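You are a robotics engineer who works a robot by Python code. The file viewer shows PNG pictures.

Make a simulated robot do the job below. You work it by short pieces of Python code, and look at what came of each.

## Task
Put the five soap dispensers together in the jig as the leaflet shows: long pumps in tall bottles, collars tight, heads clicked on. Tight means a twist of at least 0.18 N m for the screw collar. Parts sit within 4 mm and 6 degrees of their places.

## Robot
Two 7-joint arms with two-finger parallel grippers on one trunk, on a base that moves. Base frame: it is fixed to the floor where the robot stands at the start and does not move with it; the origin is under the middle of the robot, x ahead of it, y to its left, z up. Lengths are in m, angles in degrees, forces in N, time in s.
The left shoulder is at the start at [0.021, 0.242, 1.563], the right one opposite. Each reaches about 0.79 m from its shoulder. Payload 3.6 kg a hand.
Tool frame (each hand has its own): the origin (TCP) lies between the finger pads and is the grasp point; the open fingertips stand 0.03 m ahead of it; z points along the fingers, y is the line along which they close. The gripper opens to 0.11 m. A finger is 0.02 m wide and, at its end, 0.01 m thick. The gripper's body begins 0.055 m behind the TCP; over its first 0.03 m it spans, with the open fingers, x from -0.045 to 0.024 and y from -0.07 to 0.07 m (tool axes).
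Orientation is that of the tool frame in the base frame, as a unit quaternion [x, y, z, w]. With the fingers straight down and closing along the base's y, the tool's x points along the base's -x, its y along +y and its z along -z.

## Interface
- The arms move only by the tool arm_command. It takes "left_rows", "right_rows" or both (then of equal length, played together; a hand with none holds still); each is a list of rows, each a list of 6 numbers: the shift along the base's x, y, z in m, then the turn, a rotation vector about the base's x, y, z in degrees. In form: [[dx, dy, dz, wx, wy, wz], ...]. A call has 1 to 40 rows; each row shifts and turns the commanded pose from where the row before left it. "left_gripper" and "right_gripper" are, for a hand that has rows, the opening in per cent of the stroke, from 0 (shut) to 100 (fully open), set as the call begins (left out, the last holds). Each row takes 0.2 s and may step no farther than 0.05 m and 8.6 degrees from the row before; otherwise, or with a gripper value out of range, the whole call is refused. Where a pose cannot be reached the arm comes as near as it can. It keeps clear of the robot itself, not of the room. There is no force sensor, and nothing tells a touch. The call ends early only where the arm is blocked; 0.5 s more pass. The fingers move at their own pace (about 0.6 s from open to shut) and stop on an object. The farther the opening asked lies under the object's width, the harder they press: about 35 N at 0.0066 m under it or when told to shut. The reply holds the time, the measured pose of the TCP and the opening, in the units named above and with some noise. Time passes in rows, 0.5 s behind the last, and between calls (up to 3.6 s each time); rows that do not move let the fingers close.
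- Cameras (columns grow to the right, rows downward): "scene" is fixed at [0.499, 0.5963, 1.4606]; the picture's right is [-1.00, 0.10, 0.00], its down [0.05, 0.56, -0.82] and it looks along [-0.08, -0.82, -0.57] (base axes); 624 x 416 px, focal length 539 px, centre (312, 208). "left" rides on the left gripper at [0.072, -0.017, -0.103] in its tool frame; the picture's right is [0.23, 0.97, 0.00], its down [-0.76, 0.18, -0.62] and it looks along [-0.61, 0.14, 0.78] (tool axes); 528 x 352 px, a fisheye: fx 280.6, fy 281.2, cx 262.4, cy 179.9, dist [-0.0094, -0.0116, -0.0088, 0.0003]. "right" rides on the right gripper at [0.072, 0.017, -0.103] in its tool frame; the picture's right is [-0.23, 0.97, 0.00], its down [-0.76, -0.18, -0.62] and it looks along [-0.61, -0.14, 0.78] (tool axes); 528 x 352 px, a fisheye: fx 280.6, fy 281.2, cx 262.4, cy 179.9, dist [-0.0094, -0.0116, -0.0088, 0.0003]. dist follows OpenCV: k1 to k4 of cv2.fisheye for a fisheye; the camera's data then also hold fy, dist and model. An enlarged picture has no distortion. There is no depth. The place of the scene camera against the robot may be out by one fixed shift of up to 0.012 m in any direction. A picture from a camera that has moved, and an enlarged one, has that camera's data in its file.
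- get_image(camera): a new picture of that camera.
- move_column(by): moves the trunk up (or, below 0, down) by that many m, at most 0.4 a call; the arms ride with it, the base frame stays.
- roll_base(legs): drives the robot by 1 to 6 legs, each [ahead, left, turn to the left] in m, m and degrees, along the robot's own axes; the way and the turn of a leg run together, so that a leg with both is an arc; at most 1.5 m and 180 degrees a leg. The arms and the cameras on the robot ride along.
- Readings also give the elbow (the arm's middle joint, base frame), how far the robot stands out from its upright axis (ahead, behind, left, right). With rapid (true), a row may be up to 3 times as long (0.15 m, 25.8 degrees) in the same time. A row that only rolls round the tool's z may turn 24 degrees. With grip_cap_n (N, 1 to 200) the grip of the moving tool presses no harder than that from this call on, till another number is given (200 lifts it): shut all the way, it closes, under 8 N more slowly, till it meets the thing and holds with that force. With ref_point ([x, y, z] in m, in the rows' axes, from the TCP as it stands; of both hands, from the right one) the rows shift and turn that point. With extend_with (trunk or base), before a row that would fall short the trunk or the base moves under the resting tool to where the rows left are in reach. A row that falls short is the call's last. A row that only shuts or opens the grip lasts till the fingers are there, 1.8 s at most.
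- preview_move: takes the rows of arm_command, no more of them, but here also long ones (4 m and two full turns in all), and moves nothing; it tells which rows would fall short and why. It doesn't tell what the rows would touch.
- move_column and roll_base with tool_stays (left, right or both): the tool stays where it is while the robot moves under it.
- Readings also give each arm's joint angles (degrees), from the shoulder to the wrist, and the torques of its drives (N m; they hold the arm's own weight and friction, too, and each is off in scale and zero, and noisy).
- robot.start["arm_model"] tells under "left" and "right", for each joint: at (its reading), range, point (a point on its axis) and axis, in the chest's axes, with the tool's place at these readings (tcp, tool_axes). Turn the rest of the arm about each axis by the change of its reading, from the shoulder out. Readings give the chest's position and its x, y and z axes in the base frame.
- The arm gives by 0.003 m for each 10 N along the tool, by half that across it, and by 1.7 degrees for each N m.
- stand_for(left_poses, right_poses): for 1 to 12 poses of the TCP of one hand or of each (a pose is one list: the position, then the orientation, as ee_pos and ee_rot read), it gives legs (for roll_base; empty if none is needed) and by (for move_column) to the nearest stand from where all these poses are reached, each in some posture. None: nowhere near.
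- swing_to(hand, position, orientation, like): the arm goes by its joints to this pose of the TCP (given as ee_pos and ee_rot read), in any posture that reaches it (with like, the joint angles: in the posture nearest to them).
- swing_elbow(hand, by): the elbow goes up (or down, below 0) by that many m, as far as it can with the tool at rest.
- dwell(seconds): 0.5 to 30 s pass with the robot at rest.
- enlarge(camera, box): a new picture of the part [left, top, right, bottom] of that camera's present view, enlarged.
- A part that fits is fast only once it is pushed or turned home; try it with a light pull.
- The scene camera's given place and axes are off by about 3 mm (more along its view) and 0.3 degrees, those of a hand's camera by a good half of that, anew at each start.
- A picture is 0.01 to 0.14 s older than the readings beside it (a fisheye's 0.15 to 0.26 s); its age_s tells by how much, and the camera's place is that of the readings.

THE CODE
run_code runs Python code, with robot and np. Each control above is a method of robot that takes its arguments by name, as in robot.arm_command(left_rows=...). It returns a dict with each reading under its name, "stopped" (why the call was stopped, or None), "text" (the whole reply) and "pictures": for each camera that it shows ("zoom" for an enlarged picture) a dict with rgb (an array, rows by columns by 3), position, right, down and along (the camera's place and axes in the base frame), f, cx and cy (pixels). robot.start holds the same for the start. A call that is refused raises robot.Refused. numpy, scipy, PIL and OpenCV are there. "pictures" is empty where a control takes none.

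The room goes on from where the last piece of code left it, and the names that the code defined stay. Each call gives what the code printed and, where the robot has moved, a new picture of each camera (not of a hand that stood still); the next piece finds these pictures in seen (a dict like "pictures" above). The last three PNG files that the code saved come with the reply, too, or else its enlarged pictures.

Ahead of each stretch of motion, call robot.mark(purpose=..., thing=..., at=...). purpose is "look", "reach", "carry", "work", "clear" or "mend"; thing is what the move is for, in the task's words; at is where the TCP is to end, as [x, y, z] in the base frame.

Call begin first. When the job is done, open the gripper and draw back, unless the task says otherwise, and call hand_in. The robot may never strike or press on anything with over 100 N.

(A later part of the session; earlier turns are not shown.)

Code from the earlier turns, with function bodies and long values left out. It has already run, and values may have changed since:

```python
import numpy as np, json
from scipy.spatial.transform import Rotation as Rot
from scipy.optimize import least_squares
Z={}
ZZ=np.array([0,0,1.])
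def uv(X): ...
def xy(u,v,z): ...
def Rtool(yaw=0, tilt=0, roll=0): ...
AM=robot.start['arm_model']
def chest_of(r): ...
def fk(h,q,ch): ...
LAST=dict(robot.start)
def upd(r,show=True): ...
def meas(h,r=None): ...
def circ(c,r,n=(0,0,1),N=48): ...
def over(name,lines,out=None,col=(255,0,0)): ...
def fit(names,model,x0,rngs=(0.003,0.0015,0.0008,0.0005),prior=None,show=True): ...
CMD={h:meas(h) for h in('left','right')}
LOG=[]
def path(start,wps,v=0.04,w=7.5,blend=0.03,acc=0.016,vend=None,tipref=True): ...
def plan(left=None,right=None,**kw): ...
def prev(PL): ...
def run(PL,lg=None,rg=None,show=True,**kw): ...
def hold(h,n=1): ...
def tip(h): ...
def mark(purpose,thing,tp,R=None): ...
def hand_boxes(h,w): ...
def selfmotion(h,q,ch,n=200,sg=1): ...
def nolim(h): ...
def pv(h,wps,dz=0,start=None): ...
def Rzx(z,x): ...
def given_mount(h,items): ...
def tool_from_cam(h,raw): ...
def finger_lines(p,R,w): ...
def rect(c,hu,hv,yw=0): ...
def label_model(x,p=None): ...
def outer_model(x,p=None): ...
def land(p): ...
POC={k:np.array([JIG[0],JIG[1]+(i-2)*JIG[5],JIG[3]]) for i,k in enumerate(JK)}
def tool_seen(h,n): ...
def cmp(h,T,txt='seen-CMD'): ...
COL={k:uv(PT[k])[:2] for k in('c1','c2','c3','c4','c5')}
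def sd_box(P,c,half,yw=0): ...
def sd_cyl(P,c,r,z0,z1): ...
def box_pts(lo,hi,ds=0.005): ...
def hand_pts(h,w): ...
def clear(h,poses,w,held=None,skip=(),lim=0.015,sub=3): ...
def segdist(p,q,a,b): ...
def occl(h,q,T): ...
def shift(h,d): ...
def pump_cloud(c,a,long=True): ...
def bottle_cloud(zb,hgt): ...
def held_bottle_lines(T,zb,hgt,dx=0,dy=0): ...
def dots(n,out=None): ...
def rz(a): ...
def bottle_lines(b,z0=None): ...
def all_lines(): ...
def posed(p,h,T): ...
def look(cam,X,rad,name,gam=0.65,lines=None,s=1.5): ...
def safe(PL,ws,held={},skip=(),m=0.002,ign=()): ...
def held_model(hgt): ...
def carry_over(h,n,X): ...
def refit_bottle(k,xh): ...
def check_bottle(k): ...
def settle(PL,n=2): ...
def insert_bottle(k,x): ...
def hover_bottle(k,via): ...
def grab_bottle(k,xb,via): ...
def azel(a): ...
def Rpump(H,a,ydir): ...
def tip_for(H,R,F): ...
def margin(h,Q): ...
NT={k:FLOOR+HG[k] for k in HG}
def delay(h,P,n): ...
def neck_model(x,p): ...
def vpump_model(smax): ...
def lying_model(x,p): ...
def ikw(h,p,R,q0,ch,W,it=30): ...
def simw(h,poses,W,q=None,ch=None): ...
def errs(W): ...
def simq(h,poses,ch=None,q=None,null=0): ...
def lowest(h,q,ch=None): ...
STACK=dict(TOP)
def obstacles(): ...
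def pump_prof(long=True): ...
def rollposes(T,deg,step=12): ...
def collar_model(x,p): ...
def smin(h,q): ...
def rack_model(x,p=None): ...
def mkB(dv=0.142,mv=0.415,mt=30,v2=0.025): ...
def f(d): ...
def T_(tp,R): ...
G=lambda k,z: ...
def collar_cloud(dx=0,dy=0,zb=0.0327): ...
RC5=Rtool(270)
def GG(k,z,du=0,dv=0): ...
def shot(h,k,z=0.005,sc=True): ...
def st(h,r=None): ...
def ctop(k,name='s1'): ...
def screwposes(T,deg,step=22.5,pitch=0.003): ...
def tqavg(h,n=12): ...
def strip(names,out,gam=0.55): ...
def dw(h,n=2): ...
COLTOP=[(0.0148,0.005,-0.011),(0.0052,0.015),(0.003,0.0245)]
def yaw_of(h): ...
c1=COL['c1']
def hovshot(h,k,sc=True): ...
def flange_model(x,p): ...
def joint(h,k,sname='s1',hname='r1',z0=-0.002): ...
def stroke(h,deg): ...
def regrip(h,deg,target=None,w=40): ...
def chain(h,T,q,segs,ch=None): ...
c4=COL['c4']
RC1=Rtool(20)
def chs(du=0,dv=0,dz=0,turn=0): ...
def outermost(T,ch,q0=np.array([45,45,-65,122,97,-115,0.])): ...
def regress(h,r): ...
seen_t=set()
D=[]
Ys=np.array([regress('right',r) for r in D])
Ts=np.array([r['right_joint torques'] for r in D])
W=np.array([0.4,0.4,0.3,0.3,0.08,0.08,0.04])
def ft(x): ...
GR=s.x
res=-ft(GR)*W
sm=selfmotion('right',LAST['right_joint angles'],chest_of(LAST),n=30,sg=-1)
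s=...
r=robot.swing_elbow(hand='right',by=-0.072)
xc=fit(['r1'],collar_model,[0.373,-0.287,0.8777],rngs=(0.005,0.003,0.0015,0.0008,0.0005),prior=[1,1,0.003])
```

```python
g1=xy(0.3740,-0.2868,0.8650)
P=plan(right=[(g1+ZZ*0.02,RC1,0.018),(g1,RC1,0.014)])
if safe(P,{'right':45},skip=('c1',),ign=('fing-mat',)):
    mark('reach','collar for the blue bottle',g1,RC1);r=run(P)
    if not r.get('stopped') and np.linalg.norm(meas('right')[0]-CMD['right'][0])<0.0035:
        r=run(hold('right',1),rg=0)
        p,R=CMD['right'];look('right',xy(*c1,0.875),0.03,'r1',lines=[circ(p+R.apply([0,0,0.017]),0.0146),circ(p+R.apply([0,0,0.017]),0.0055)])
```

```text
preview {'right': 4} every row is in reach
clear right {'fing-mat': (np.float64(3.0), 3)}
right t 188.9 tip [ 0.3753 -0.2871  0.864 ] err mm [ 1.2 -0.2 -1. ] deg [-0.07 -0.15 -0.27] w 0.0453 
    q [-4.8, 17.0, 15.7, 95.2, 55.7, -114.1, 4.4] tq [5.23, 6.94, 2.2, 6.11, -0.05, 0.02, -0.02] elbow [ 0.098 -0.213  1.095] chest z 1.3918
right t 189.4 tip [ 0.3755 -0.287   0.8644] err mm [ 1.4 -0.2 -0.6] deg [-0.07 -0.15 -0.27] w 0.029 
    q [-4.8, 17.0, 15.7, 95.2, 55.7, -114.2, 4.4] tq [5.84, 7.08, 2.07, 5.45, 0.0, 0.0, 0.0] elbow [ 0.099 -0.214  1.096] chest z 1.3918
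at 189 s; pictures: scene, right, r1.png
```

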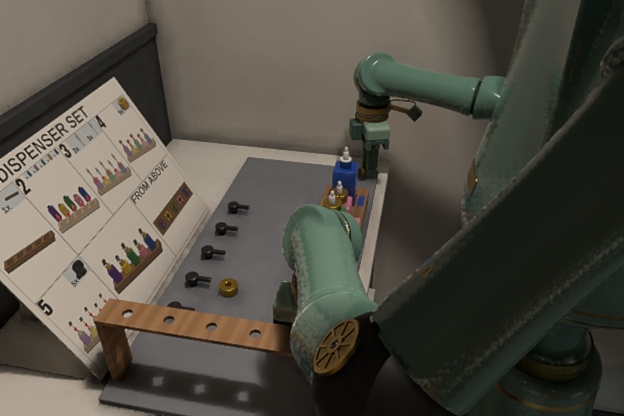

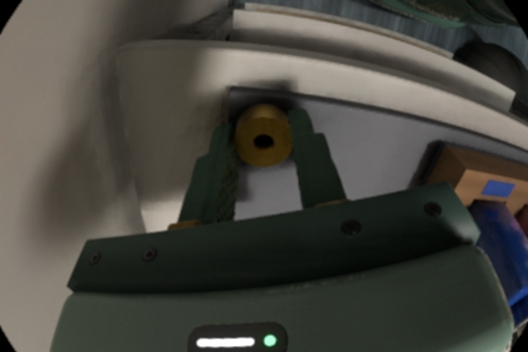

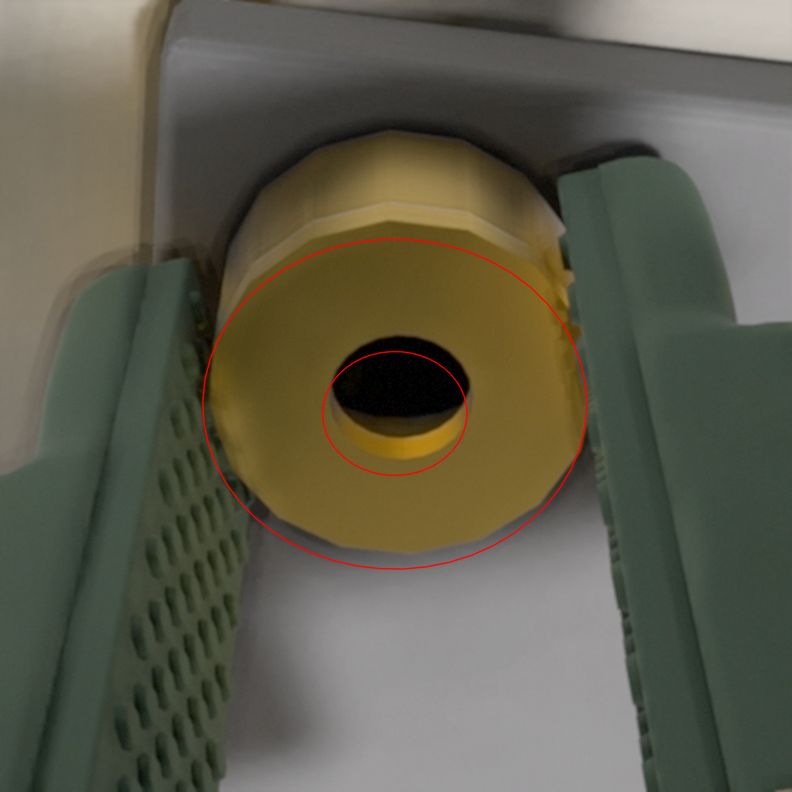

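```python
COL.pop('c5');tl=tip('left')
P=settle(plan(left=[(tl+ZZ*0.055,RC5,0.025),(xy(0.382,0.24,0.99),RC5),(xy(0.395,0.20,1.026),RC5),(G('v',0.033),RC5,0.02)]),2)
if safe(P,{'left':29},{'left':collar_cloud(0.002)},ign=('held-mat','fing-mat')):
    mark('carry','collar onto the purple bottle',G('v',0.033),RC5);r=run(P);hovshot('left','v')
```

```text
preview {'left': 11} every row is in reach
clear left {'fing-mat': (np.float64(5.6), 0), 'body-beam': (np.float64(6.0), 0), 'body-leg1': (np.float64(6.0), 0), 'body-Bv': (np.float64(12.7), 0), 'held-mat': (np.float64(2.9), 0), 'held-leg1': (np.float64(15.0), 0), 'held-Tv': (np.float64(9.2), 8), 'fing-Tv': (np.float64(14.2), 8)}
left t 191.9 tip [0.4062 0.1717 1.0134] err mm [1.  0.6 0.9] deg [ 0.12 -0.23  0.13] w 0.0291 
    q [63.1, 21.3, -89.2, 108.7, -153.3, 109.0, 142.5] tq [9.29, -0.82, 6.27, 1.26, -0.33, 0.23, -0.08] elbow [0.37  0.457 1.25 ] chest z 1.3919
at 192 s; pictures: scene, left, r1.png, s1.png
```

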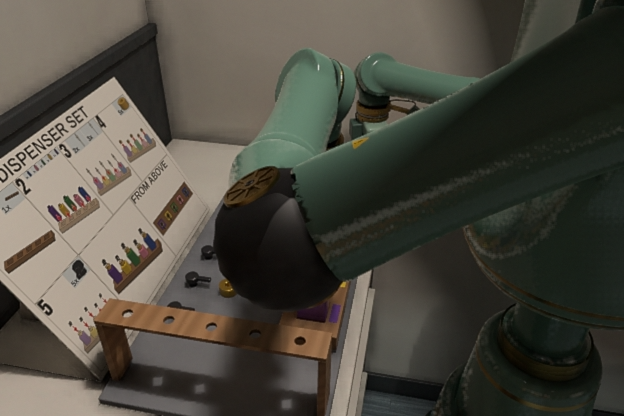

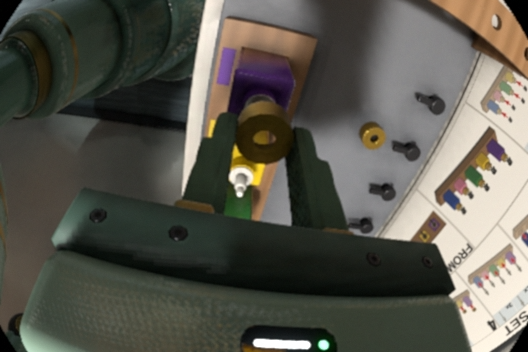

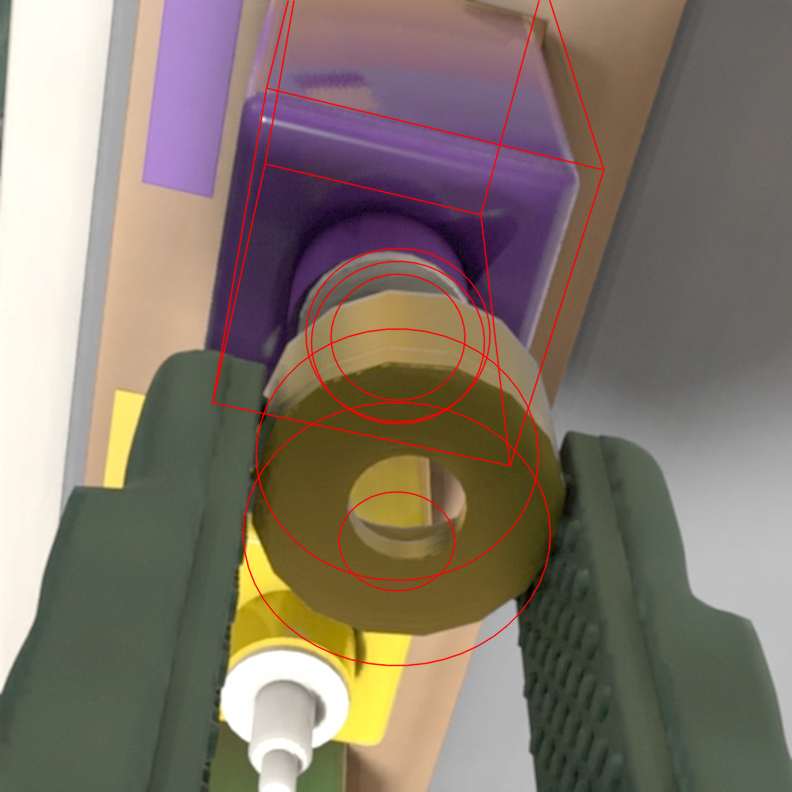

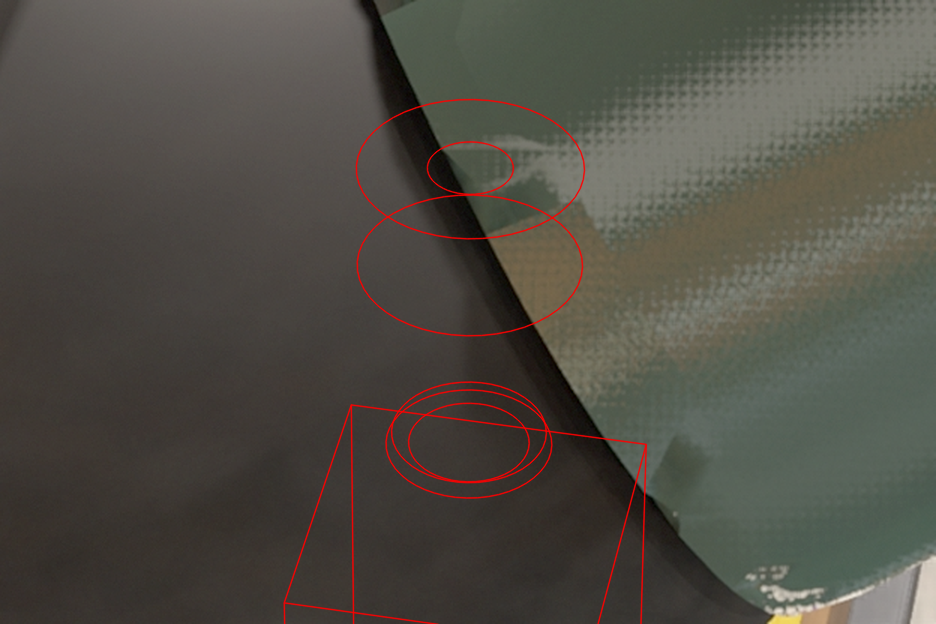

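```python
def handfit(h,k,zt=0.0178,c0=(0,0),f0=(0,0),dz=0.0):
    p,R=CMD[h];look(h,G(k,0.018),0.04,'r1')
    C=uv(p+R.apply([c0[0],c0[1],zt]))
    ch=fit(['r1'],collar_model,C,prior=[1,1,0.0001]);ch2=fit(['r1'],collar_model,ch,prior=[1,1,0.003])
    def arc(r,lo=-75,hi=75):
        def m(x,pp):
            d=pp['position']-xy(*x[:3]);a0=np.arctan2(d[1],d[0]);a=a0+np.radians(np.linspace(lo,hi,40))
            return xy(*x[:3])+r*np.c_[np.cos(a),np.sin(a),0*a],np.c_[-np.sin(a),np.cos(a),0*a]
        return m
    fh=fit(['r1'],arc(0.01025),[POC[k][0]+f0[0],POC[k][1]+f0[1],NT[k]+0.002-dz],rngs=(0.001,0.0007,0.0004),prior=[1,1,0.00001])
    nh=fit(['r1'],arc(0.0111),[POC[k][0]+f0[0],POC[k][1]+f0[1],NT[k]-0.014-dz],rngs=(0.002,0.001,0.0005),prior=[1,1,0.00001])
    over('r1',[circ(xy(*fh),0.01025),circ(xy(*ch),0.0146),circ(xy(*nh),0.0111)])
    print('in hand',np.round(R.inv().apply(xy(*ch)-p)*1000,2),np.round(R.inv().apply(xy(*ch2)-p)*1000,2),'flange-collar',np.round((fh-ch)*1000,2),'neck-collar',np.round((nh-ch)*1000,2))
    return ch,fh,nh
ch,fh,nh=handfit('left','v',c0=(0.003,0.0005),f0=(-0.0015,0.0),dz=0.0)
```

```text
fit ['r1'] [0.4051 0.175  1.0256] n 87 inl 0.95 med 0.04mm
fit ['r1'] [0.4051 0.1751 1.0257] n 87 inl 0.97 med 0.04mm
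fit ['r1'] [0.4035 0.1719 0.9815] n 41 inl 0.98 med 0.03mm
fit ['r1'] [0.403  0.1695 0.9655] n 43 inl 1.00 med 0.06mm
in hand [ 3.98  0.04 16.94] [ 4.04  0.02 16.83] flange-collar [ -1.69  -3.16 -44.06] neck-collar [ -2.11  -5.57 -60.06]
at 192 s; pictures: r1.png
```

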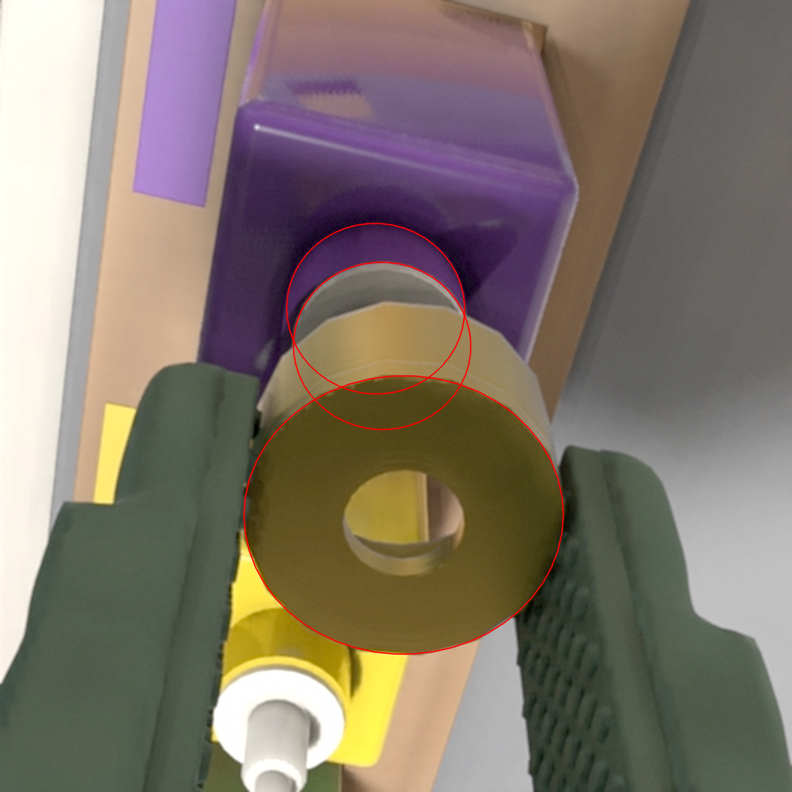

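```python
du,dv=-0.0018,-0.0042
P=plan(left=[(GG('v',0.029,du,dv),RC5,0.008),(GG('v',0.012,du,dv),RC5,0.01),(GG('v',-0.0045,du,dv),RC5,0.005)])
if safe(P,{'left':29}):
    mark('carry','collar onto the purple bottle',GG('v',-0.0045,du,dv),RC5);r=run(P,show=False);st('left')
    look('left',G('v',0.005),0.035,'r1',lines=[])
```

```text
preview {'left': 7} every row is in reach
clear left {'fing-Tv': (np.float64(2.2), 5), 'fing-Bv': (np.float64(1.7), 5)}
NOT SAFE - not run
at 192 s; pictures: scene
```

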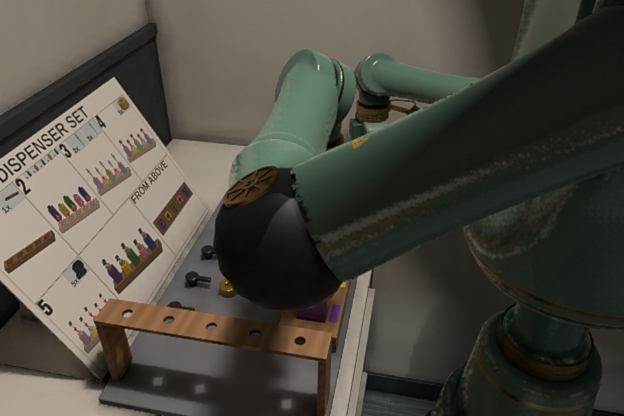

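```python
if safe(P,{'left':29},ign=('fing-Tv','fing-Bv')):
    mark('carry','collar onto the purple bottle',GG('v',-0.0045,du,dv),RC5);r=run(P,show=False);st('left')
    look('left',G('v',0.005),0.035,'r1',lines=[])
```

```text
preview {'left': 7} every row is in reach
clear left {'fing-Tv': (np.float64(2.2), 5), 'fing-Bv': (np.float64(1.7), 5)}
t 193.7 ztip 0.9788 err [ 2.1 -0.3  3.8] rot [ 0.12 -0.23  0.13] w 0.0291 q7 142.7 tq1 5.71 tq4 0.66 tq7 -0.08 elb [0.361 0.452 1.231]
at 194 s; pictures: scene, left, r1.png
```

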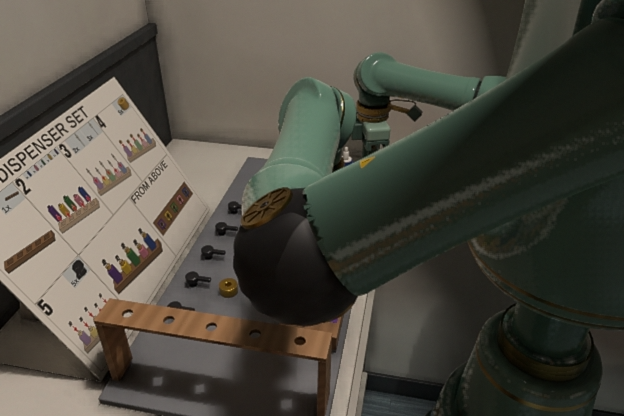

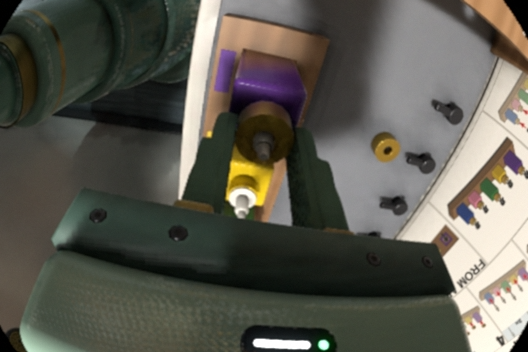

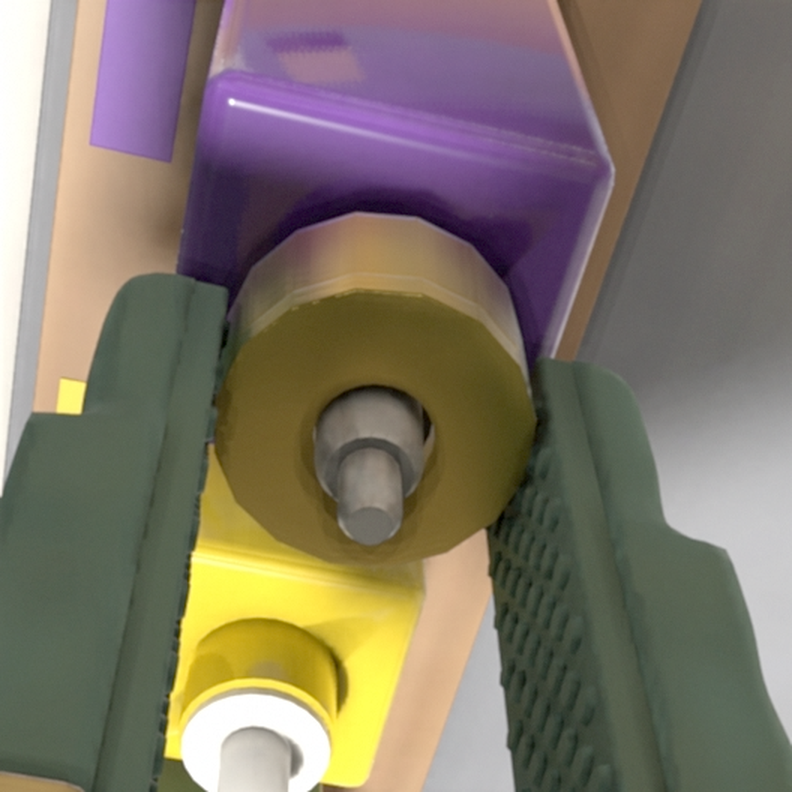

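```python
def screwposes(T,deg,step=22.5,pitch=0.003,ecc=(0,0)):
    n=int(np.ceil(abs(deg)/step-1e-9));e=T[1].apply([ecc[0],ecc[1],0]);C=T[0]+e
    return [(C-rz(deg*i/n).apply(e)+ZZ*pitch*deg*i/n/360,rz(deg*i/n)*T[1]) for i in range(1,n+1)]
def stroke(h,deg,ecc=(0,0)):
    P={h:screwposes(CMD[h],-deg,23.5,ecc=ecc)}
    assert prev(P)
    r=run(P,show=False);assert not r.get('stopped');return st(h)
mark('work','screw the collar tight on the purple bottle',GG('v',-0.009),RC5)
CV=tip('left')+CMD['left'][1].apply([0.0035,0,0]);print(uv(CV))
try: stroke('left',290,ecc=(0.0035,0))
except robot.Refused as e: print('refused',e)
look('left',G('v',0.005),0.035,'r1',lines=[]);look('scene',G('v',0.01),0.035,'s1',lines=[circ(G('v',0.0087),0.0146)])
print(LAST['left_joint angles'])
```

```text
[0.4033 0.1703 0.975 ]
preview {'left': 13} every row is in reach
t 196.7 ztip 0.9777 err [2.9 0.1 5.1] rot [0.35 0.11 0.23] w 0.0291 q7 -115.1 tq1 7.29 tq4 -1.17 tq7 -0.15 elb [0.415 0.38  1.397]
[96.2, 5.2, -133.5, 103.8, -111.1, 55.4, -115.1]
at 197 s; pictures: scene, left, r1.png, s1.png
```

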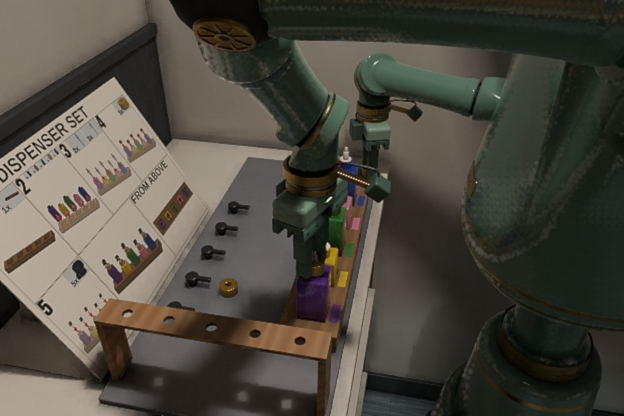

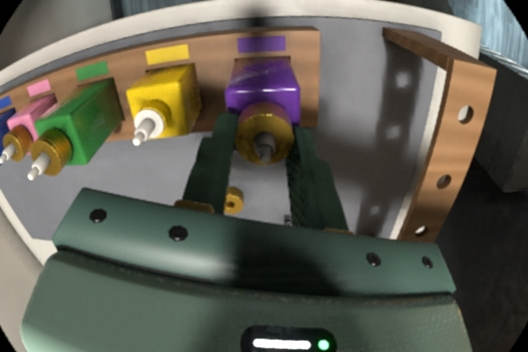

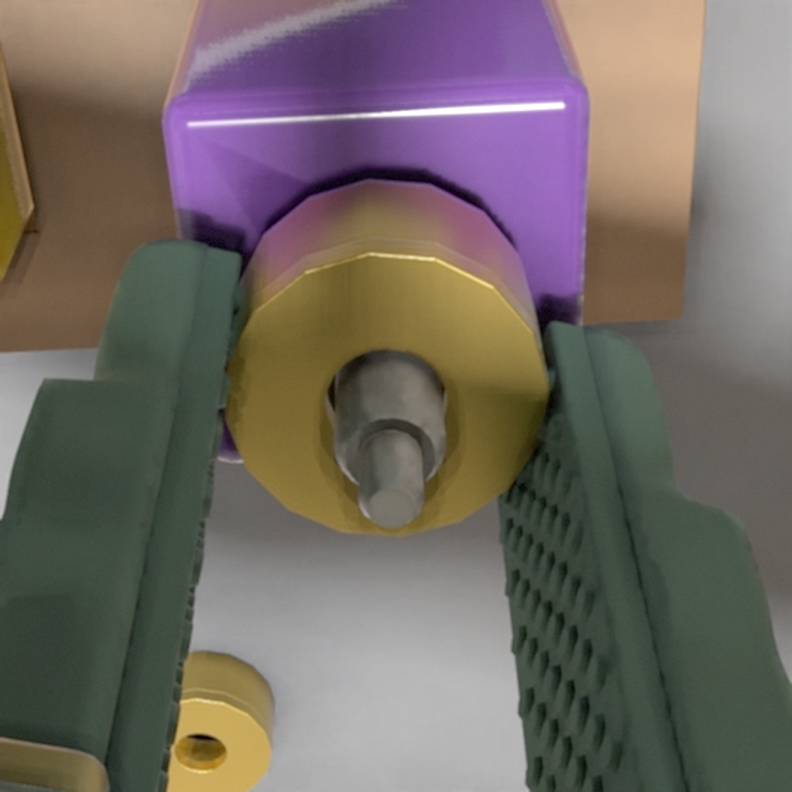

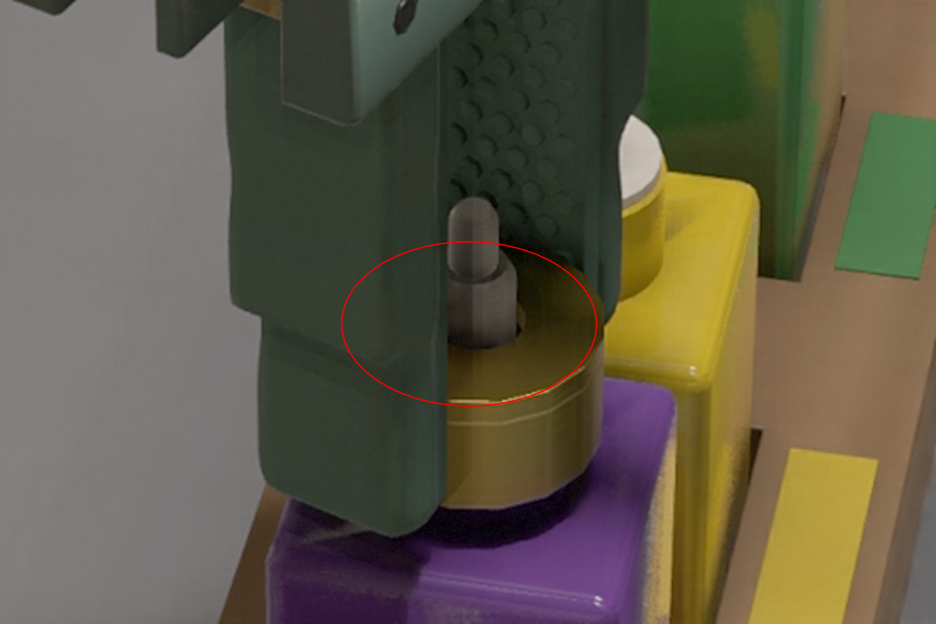

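```python
regrip('left',292.5,GG('v',-0.005,-0.0013,-0.0003));stroke('left',292.5)
regrip('left',270);e,er,tq=stroke('left',175)
look('left',G('v',0.0),0.03,'r1',lines=[]);look('scene',G('v',0.01),0.035,'s1',lines=[circ(G('v',0.005),0.0146)])
```

```text
preview {'left': 14} every row is in reach
t 200.2 ztip 0.9748 err [ 1.5 -0.9  0.3] rot [ 0.12 -0.23  0.33] w 0.0403 q7 148.7 tq1 9.17 tq4 1.52 tq7 -0.15 elb [0.361 0.456 1.242]
t 200.8 ztip 0.9744 err [ 1.8 -1.  -0.1] rot [ 0.22 -0.29 -0.08] w 0.0291 q7 148.4 tq1 8.97 tq4 1.44 tq7 -0.13 elb [0.365 0.455 1.242]
preview {'left': 13} every row is in reach
t 203.9 ztip 0.9732 err [1.7 0.8 1.1] rot [ 0.57 -0.13  0.02] w 0.0291 q7 -115.2 tq1 10.25 tq4 -1.78 tq7 -0.11 elb [0.414 0.386 1.383]
preview {'left': 13} every row is in reach
t 207.2 ztip 0.9738 err [ 0.3 -0.8  1.7] rot [-0.25 -0.24  0.55] w 0.0402 q7 129.0 tq1 8.59 tq4 1.41 tq7 -0.1 elb [0.366 0.452 1.25 ]
t 208.1 ztip 0.9736 err [1.1 0.1 1.5] rot [-0.09 -0.24  0.03] w 0.0286 q7 128.7 tq1 8.82 tq4 1.22 tq7 -0.1 elb [0.366 0.452 1.25 ]
preview {'left': 8} every row is in reach
t 210.2 ztip 0.9712 err [ 1.  -0.7  0.6] rot [-0.17  0.16  0.37] w 0.0292 q7 -23.6 tq1 10.35 tq4 -0.87 tq7 -0.54 elb [0.409 0.405 1.363]
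at 210 s; pictures: scene, left, r1.png, s1.png
```

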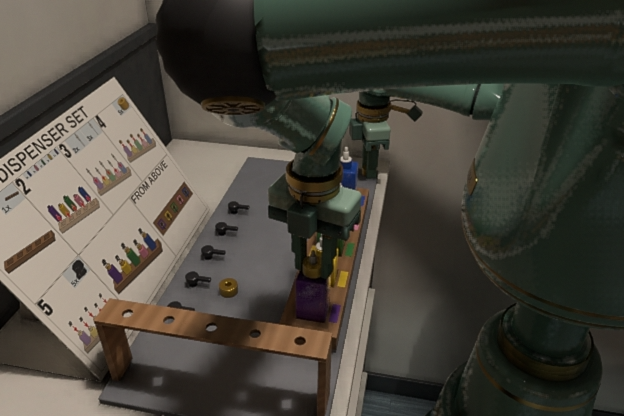

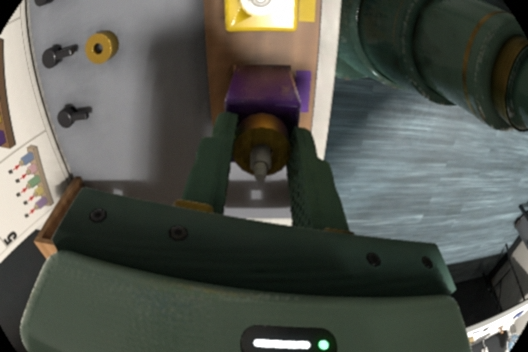

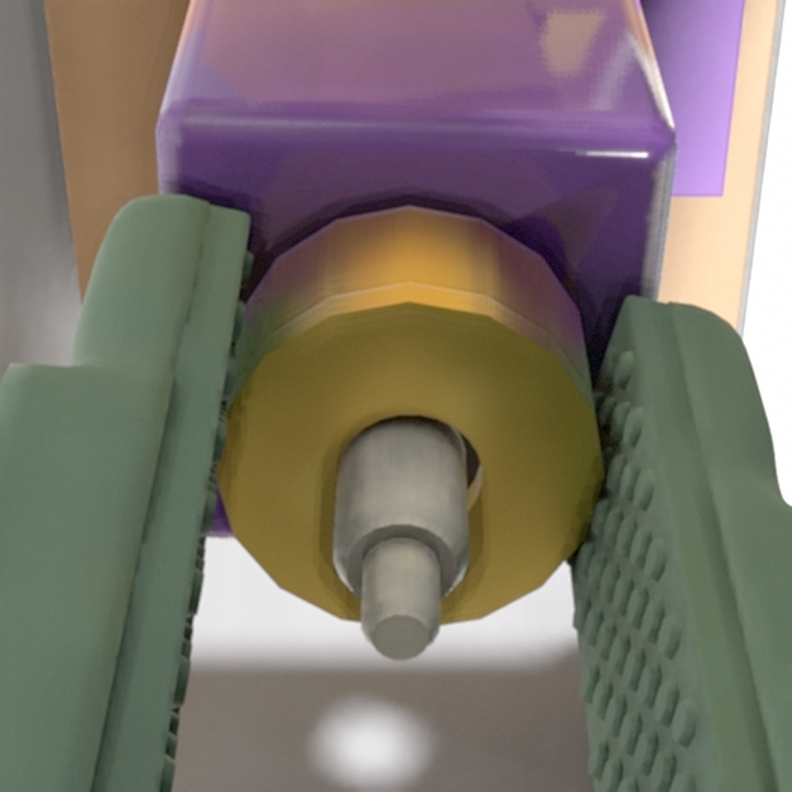

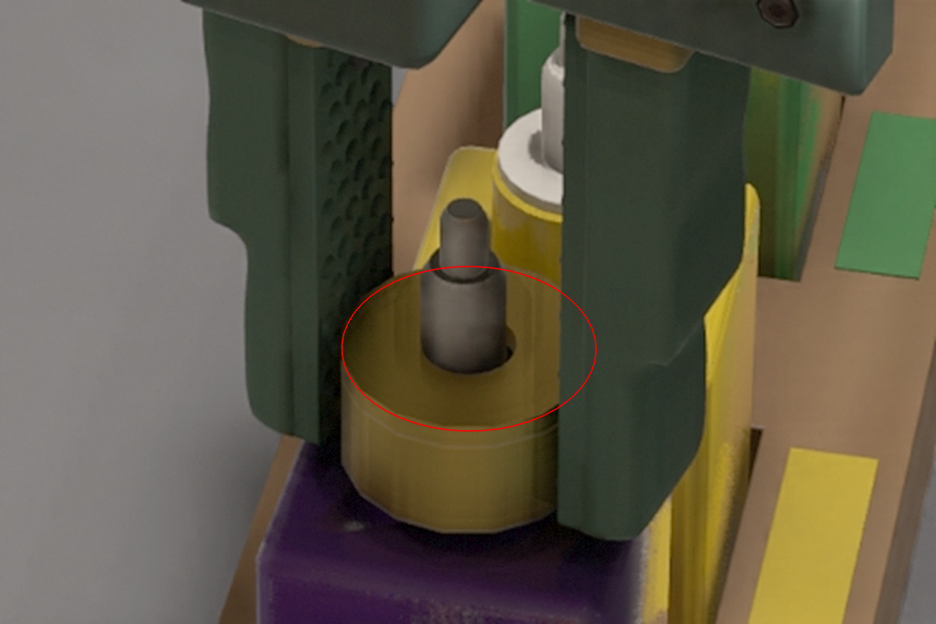

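```python
STACK['v']=list(COLTOP)
tl=tip('left');R0_=CMD['left'][1];RC4=Rtool(140);h4=xy(*c4,0.905)
clear('left',[T_(xy(*c4,0.8647),RC4)],45,skip=('c4',),lim=0.02)
print(pv('left',[(tl+ZZ*0.045,R0_),(h4,RC4),(xy(*c4,0.8647),RC4)]))
P1={'left':delay('left',path(CMD['left'],[(tl+ZZ*0.042,rz(8)*R0_,0.03)],vend=0.02),1)}
if safe(P1,{'left':45}):
    mark('clear','collar on the purple bottle',tl+ZZ*0.042,R0_);run(P1,lg=45)
    P2=settle(plan(left=[(xy(0.47,0.15,1.015),Rtool(108)),(xy(c4[0]-0.006,c4[1]+0.002,0.935),RC4),(h4,RC4,0.025)]),1)
    if safe(P2,{'left':45}):
        mark('reach','collar for the yellow bottle',h4,RC4);run(P2)
```

```text
clear left {'fing-mat': (np.float64(2.7), 0), 'fing-h4': (np.float64(14.9), 0)}
every row is in reach
preview {'left': 4} every row is in reach
clear left {'fing-Bv': (np.float64(4.9), 0), 'fing-Tv': (np.float64(6.5), 2)}
left t 211.7 tip [0.4051 0.1701 1.0137] err mm [ 1.4 -0.5  1.1] deg [-0.25  0.06 -0.03] w 0.0451 
    q [93.3, 12.9, -122.9, 108.7, -118.5, 68.6, -17.8] tq [10.07, 0.33, 6.12, -0.63, -0.28, 0.23, -0.07] elbow [0.408 0.414 1.386] chest z 1.3936
preview {'left': 12} every row is in reach
clear left {'fing-Tv': (np.float64(9.3), 2)}
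left t 214.3 tip [0.5517 0.1264 0.9074] err mm [0.6 1.1 2.4] deg [0.   0.   0.08] w 0.0451 
    q [70.5, -6.3, -115.0, 43.6, -108.3, 70.0, -4.8] tq [12.7, -1.03, 4.25, -1.7, -0.36, 0.06, -0.05] elbow [0.385 0.313 1.269] chest z 1.3936
at 214 s; pictures: scene, left
```

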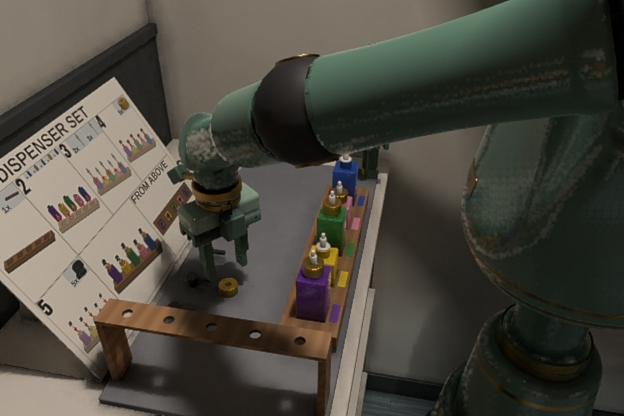

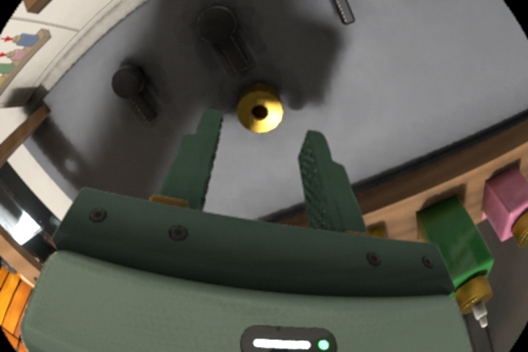

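```python
look('left',xy(*c4,0.875),0.03,'r1',lines=[circ(xy(*c4,0.8777),0.0146)])
look('scene',xy(*c4,0.895),0.05,'s1',lines=finger_lines(*CMD['left'],0.045)+[circ(xy(*c4,0.8777),0.0146)])
xc=fit(['r1'],collar_model,[*c4,0.8777],rngs=(0.005,0.003,0.0015,0.0008,0.0005),prior=[1,1,0.003])
xc=fit(['r1'],collar_model,[*xc[:2],0.8770],prior=[1,1,0.000001])
```

```text
fit ['r1'] [0.5512 0.1274 0.8748] n 87 inl 0.98 med 0.12mm
fit ['r1'] [0.552  0.1269 0.877 ] n 87 inl 0.84 med 0.11mm
at 214 s; pictures: r1.png, s1.png
```

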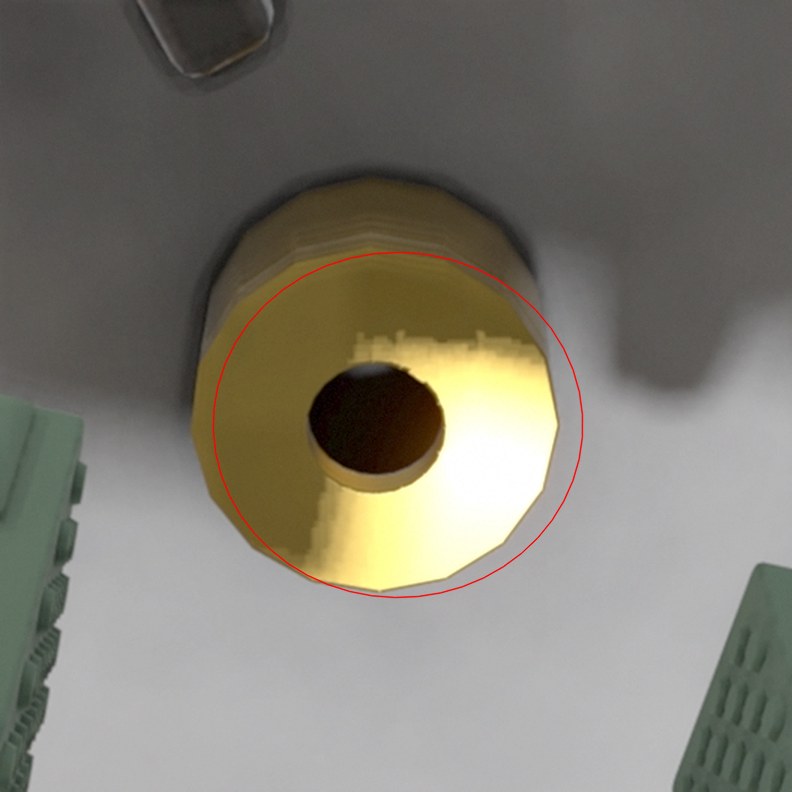

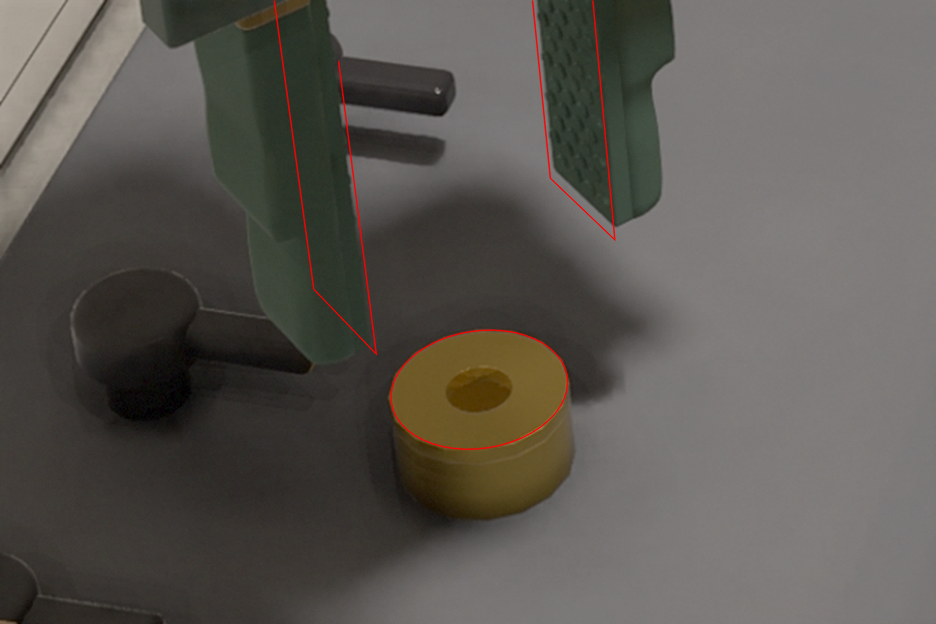

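```python
g4=xy(0.5514,0.1272,0.8636)
P=plan(left=[(g4+ZZ*0.02,RC4,0.018),(g4,RC4,0.014)])
if safe(P,{'left':45},skip=('c4',),ign=('fing-mat',)):
    mark('reach','collar for the yellow bottle',g4,RC4);r=run(P)
    if not r.get('stopped') and np.linalg.norm(meas('left')[0]-CMD['left'][0])<0.004:
        r=run(hold('left',1),lg=0)
        if 0.028<r['left_grip_width']<0.030:
            COL.pop('c4');RY=Rtool(150);tl=tip('left')
            P=settle(plan(left=[(tl+np.array([0,0,0.035]),RC4,0.03),(xy(0.48,0.108,0.985),Rtool(146)),(GG('y',0.046,0.012,0),RY),(GG('y',0.033,-0.001,0),RY,0.02)]),1)
            if safe(P,{'left':29},{'left':collar_cloud()},ign=('held-mat','fing-mat')):
                mark('carry','collar onto the yellow bottle',G('y',0.033),RY);r=run(P)
```

```text
preview {'left': 4} every row is in reach
clear left {'fing-mat': (np.float64(1.6), 3)}
left t 215.5 tip [0.5513 0.1275 0.8643] err mm [-0.1  0.4  0.7] deg [-0.2   0.16  0.08] w 0.0451 
    q [62.2, -13.6, -113.9, 23.8, -105.9, 67.6, -15.7] tq [11.52, -3.12, 2.58, -2.03, -0.35, 0.05, -0.1] elbow [0.355 0.272 1.239] chest z 1.3936
left t 216.0 tip [0.5516 0.1278 0.8646] err mm [0.2 0.8 1. ] deg [-0.22  0.05  0.08] w 0.0291 
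    q [62.2, -13.5, -114.0, 23.9, -105.9, 67.7, -15.6] tq [11.96, -3.41, 2.71, -2.31, -0.29, 0.22, -0.11] elbow [0.355 0.272 1.239] chest z 1.3936
preview {'left': 10} every row is in reach
clear left {'fing-mat': (np.float64(4.7), 0), 'held-mat': (np.float64(2.0), 0), 'held-Ty': (np.float64(12.3), 8), 'fing-Ty': (np.float64(13.9), 9)}
left t 218.2 tip [0.4045 0.0967 0.9851] err mm [0.4 0.5 0.6] deg [-0.24 -0.09  0.29] w 0.0291 
    q [82.8, 2.1, -116.2, 94.4, -123.2, 76.1, 46.0] tq [10.09, 0.17, 6.91, -0.59, -0.2, 0.1, -0.15] elbow [0.407 0.356 1.336] chest z 1.3936
at 218 s; pictures: scene, left
```

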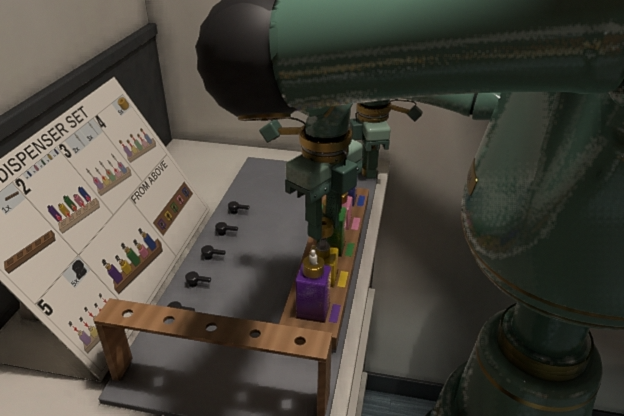

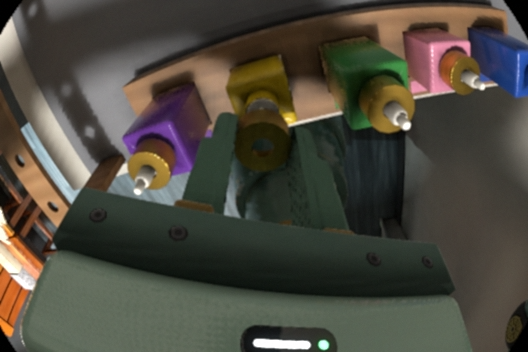

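```python
hovshot('left','y')
ch,fh,nh=handfit('left','y',c0=(0.0,0.0),f0=(0,0))
```

```text
fit ['r1'] [0.4042 0.0962 0.9987] n 87 inl 0.93 med 0.05mm
fit ['r1'] [0.4042 0.0962 0.9987] n 87 inl 0.95 med 0.05mm
fit ['r1'] [0.4057 0.097  0.9535] n 19 inl 0.74 med 0.13mm
fit ['r1'] [0.4035 0.097  0.9375] n 40 inl 0.93 med 0.07mm
in hand [ 0.15  0.07 15.81] [ 0.18  0.07 15.78] flange-collar [  1.53   0.8  -45.19] neck-collar [ -0.69   0.74 -61.19]
at 218 s; pictures: s1.png, r1.png
```

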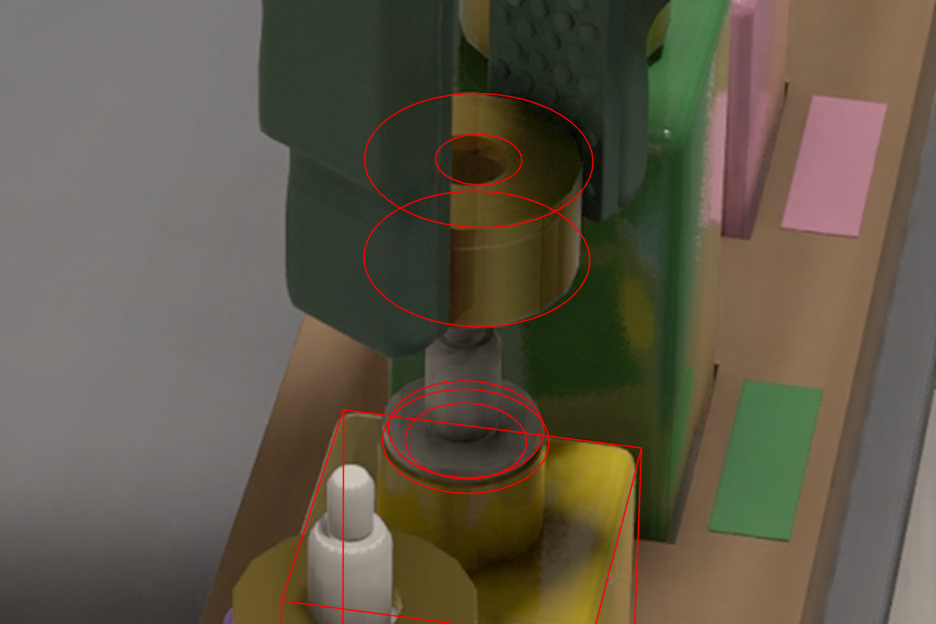

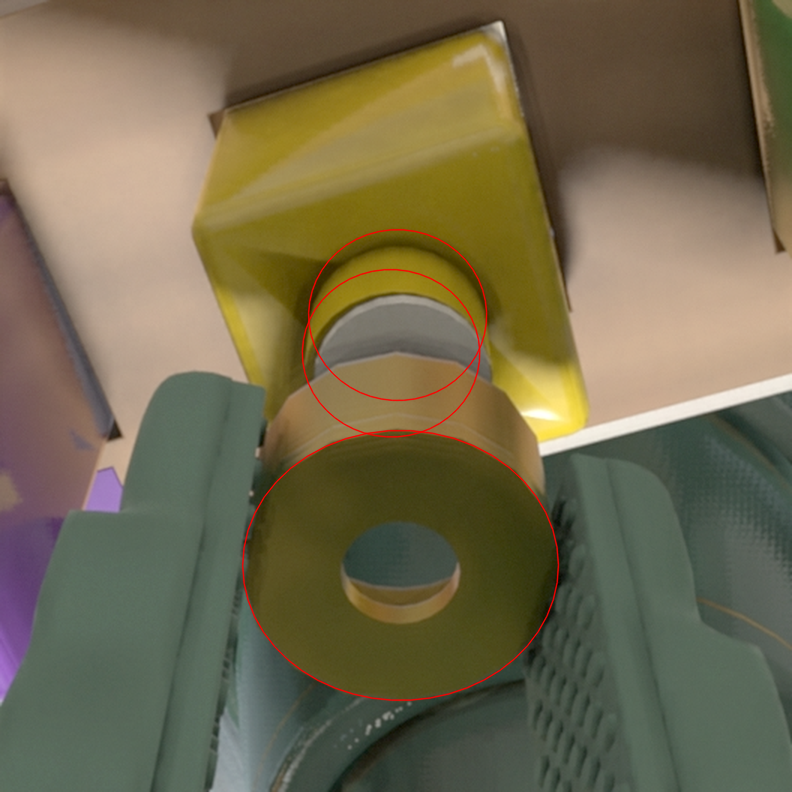

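```python
fh=fit(['r1'],flange_model,[0.4028,0.0975,NT['y']+0.002],rngs=(0.001,0.0007,0.0004),prior=[1,1,0.00001])
fs=fit(['s1'],flange_model,[0.4054,0.0964,NT['y']+0.002],rngs=(0.001,0.0007,0.0004),prior=[1,1,0.00001])
cs=fit(['s1'],collar_model,[0.4052,0.0962,0.9975],rngs=(0.001,0.0007,0.0004),prior=[1,0.00001,1])
c=uv(Z['r1']['position']);dn=fh-c;dn/=np.linalg.norm(dn);s0=uv(Z['s1']['position']);ds=cs-s0;ds/=np.linalg.norm(ds)
def f(d):
    a_=fs-d-c;b_=ch+d-s0
    return np.r_[a_-dn*(a_@dn),b_-ds*(b_@ds),d*0.1]
s=least_squares(f,np.zeros(3));print('tool offset',np.round(s.x*1000,2),'res',np.round(s.fun[:6]*1000,2),'collar',ch+s.x,'pump',fs)
over('r1',[circ(xy(*fh),0.01025)]);over('s1',[circ(xy(*fs),0.01025),circ(xy(*cs),0.0146)])
```

```text
fit ['r1'] [0.4025 0.0966 0.9535] n 40 inl 0.88 med 0.04mm
fit ['s1'] [0.4055 0.0974 0.9535] n 36 inl 0.86 med 0.05mm
fit ['s1'] [0.4057 0.0962 0.997 ] n 58 inl 0.93 med 0.09mm
tool offset [ 1.84  0.77 -1.37] res [ 0.47  0.21 -0.18  0.46  0.2  -0.17] collar [0.406  0.097  0.9973] pump [0.4055 0.0974 0.9535]
at 218 s; pictures: r1.png, s1.png
```

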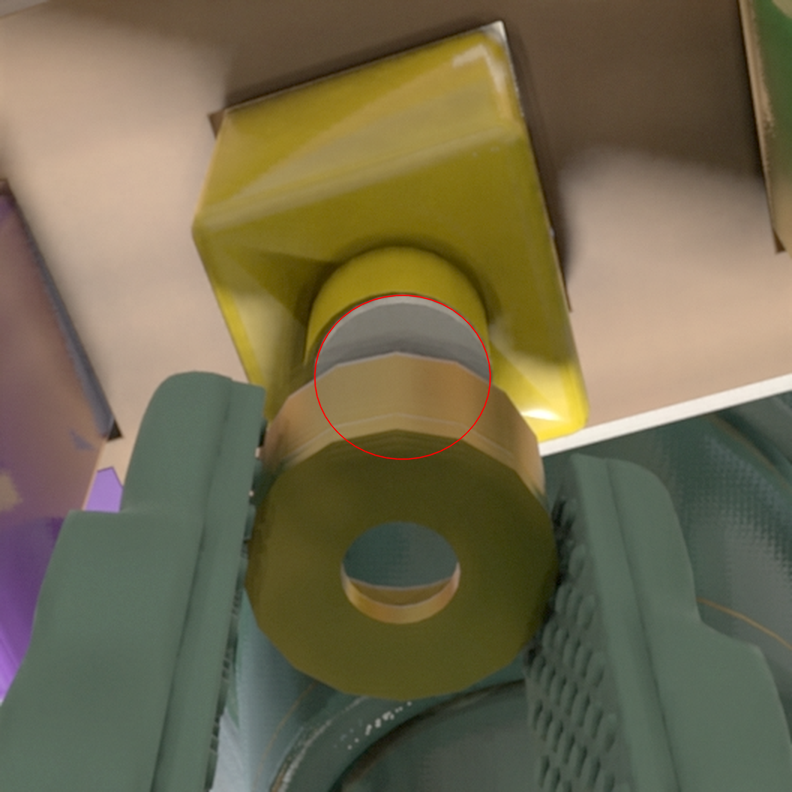

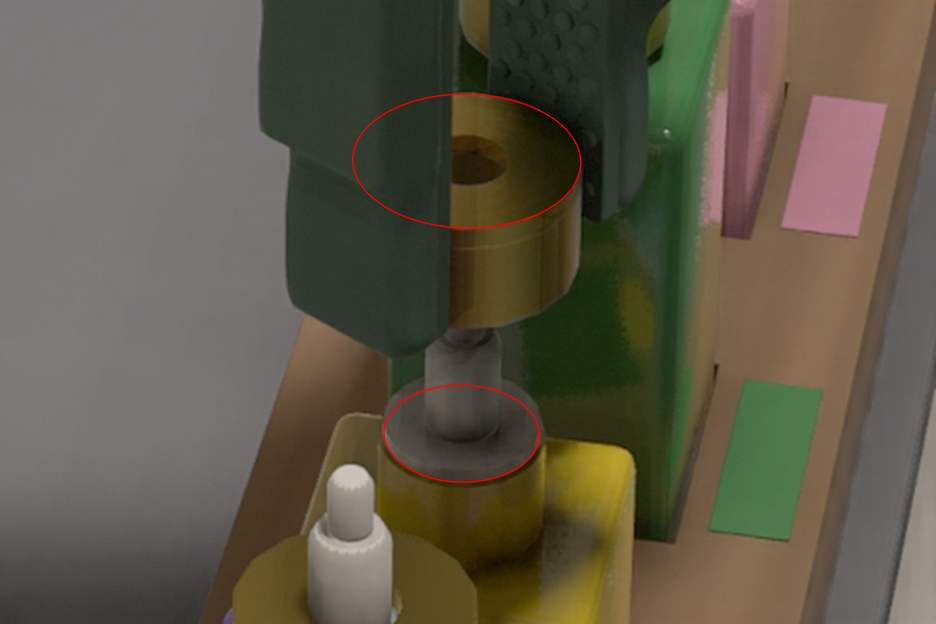

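```python
du,dv=-0.0015,0.0
P=plan(left=[(GG('y',0.012,du,dv),RY,0.011),(GG('y',-0.0045,du,dv),RY,0.005)])
if safe(P,{'left':29},ign=('fing-Ty','fing-By')):
    mark('carry','collar onto the yellow bottle',GG('y',-0.0045,du,dv),RY);r=run(P,show=False);e,er,tq=st('left')
    look('left',G('y',0.005),0.035,'r1',lines=[]);look('scene',G('y',0.01),0.035,'s1',lines=[circ(G('y',0.011),0.0146)])
    if 1.5<e[2]<5.2:
        mark('work','screw the collar tight on the yellow bottle',GG('y',-0.008),RY)
        stroke('left',200);print(LAST['left_joint angles'])
        look('scene',G('y',0.01),0.035,'s2',lines=[circ(G('y',0.0093),0.0146)])
```

```text
preview {'left': 6} every row is in reach
clear left {'fing-Ty': (np.float64(3.3), 5), 'fing-By': (np.float64(2.8), 4)}
t 219.8 ztip 0.9535 err [ 2.2 -0.9  6.5] rot [-0.13 -0.1   0.29] w 0.0292 q7 45.6 tq1 4.14 tq4 -0.8 tq7 -0.12 elb [0.402 0.348 1.314]
at 220 s; pictures: scene, left, r1.png, s1.png
```

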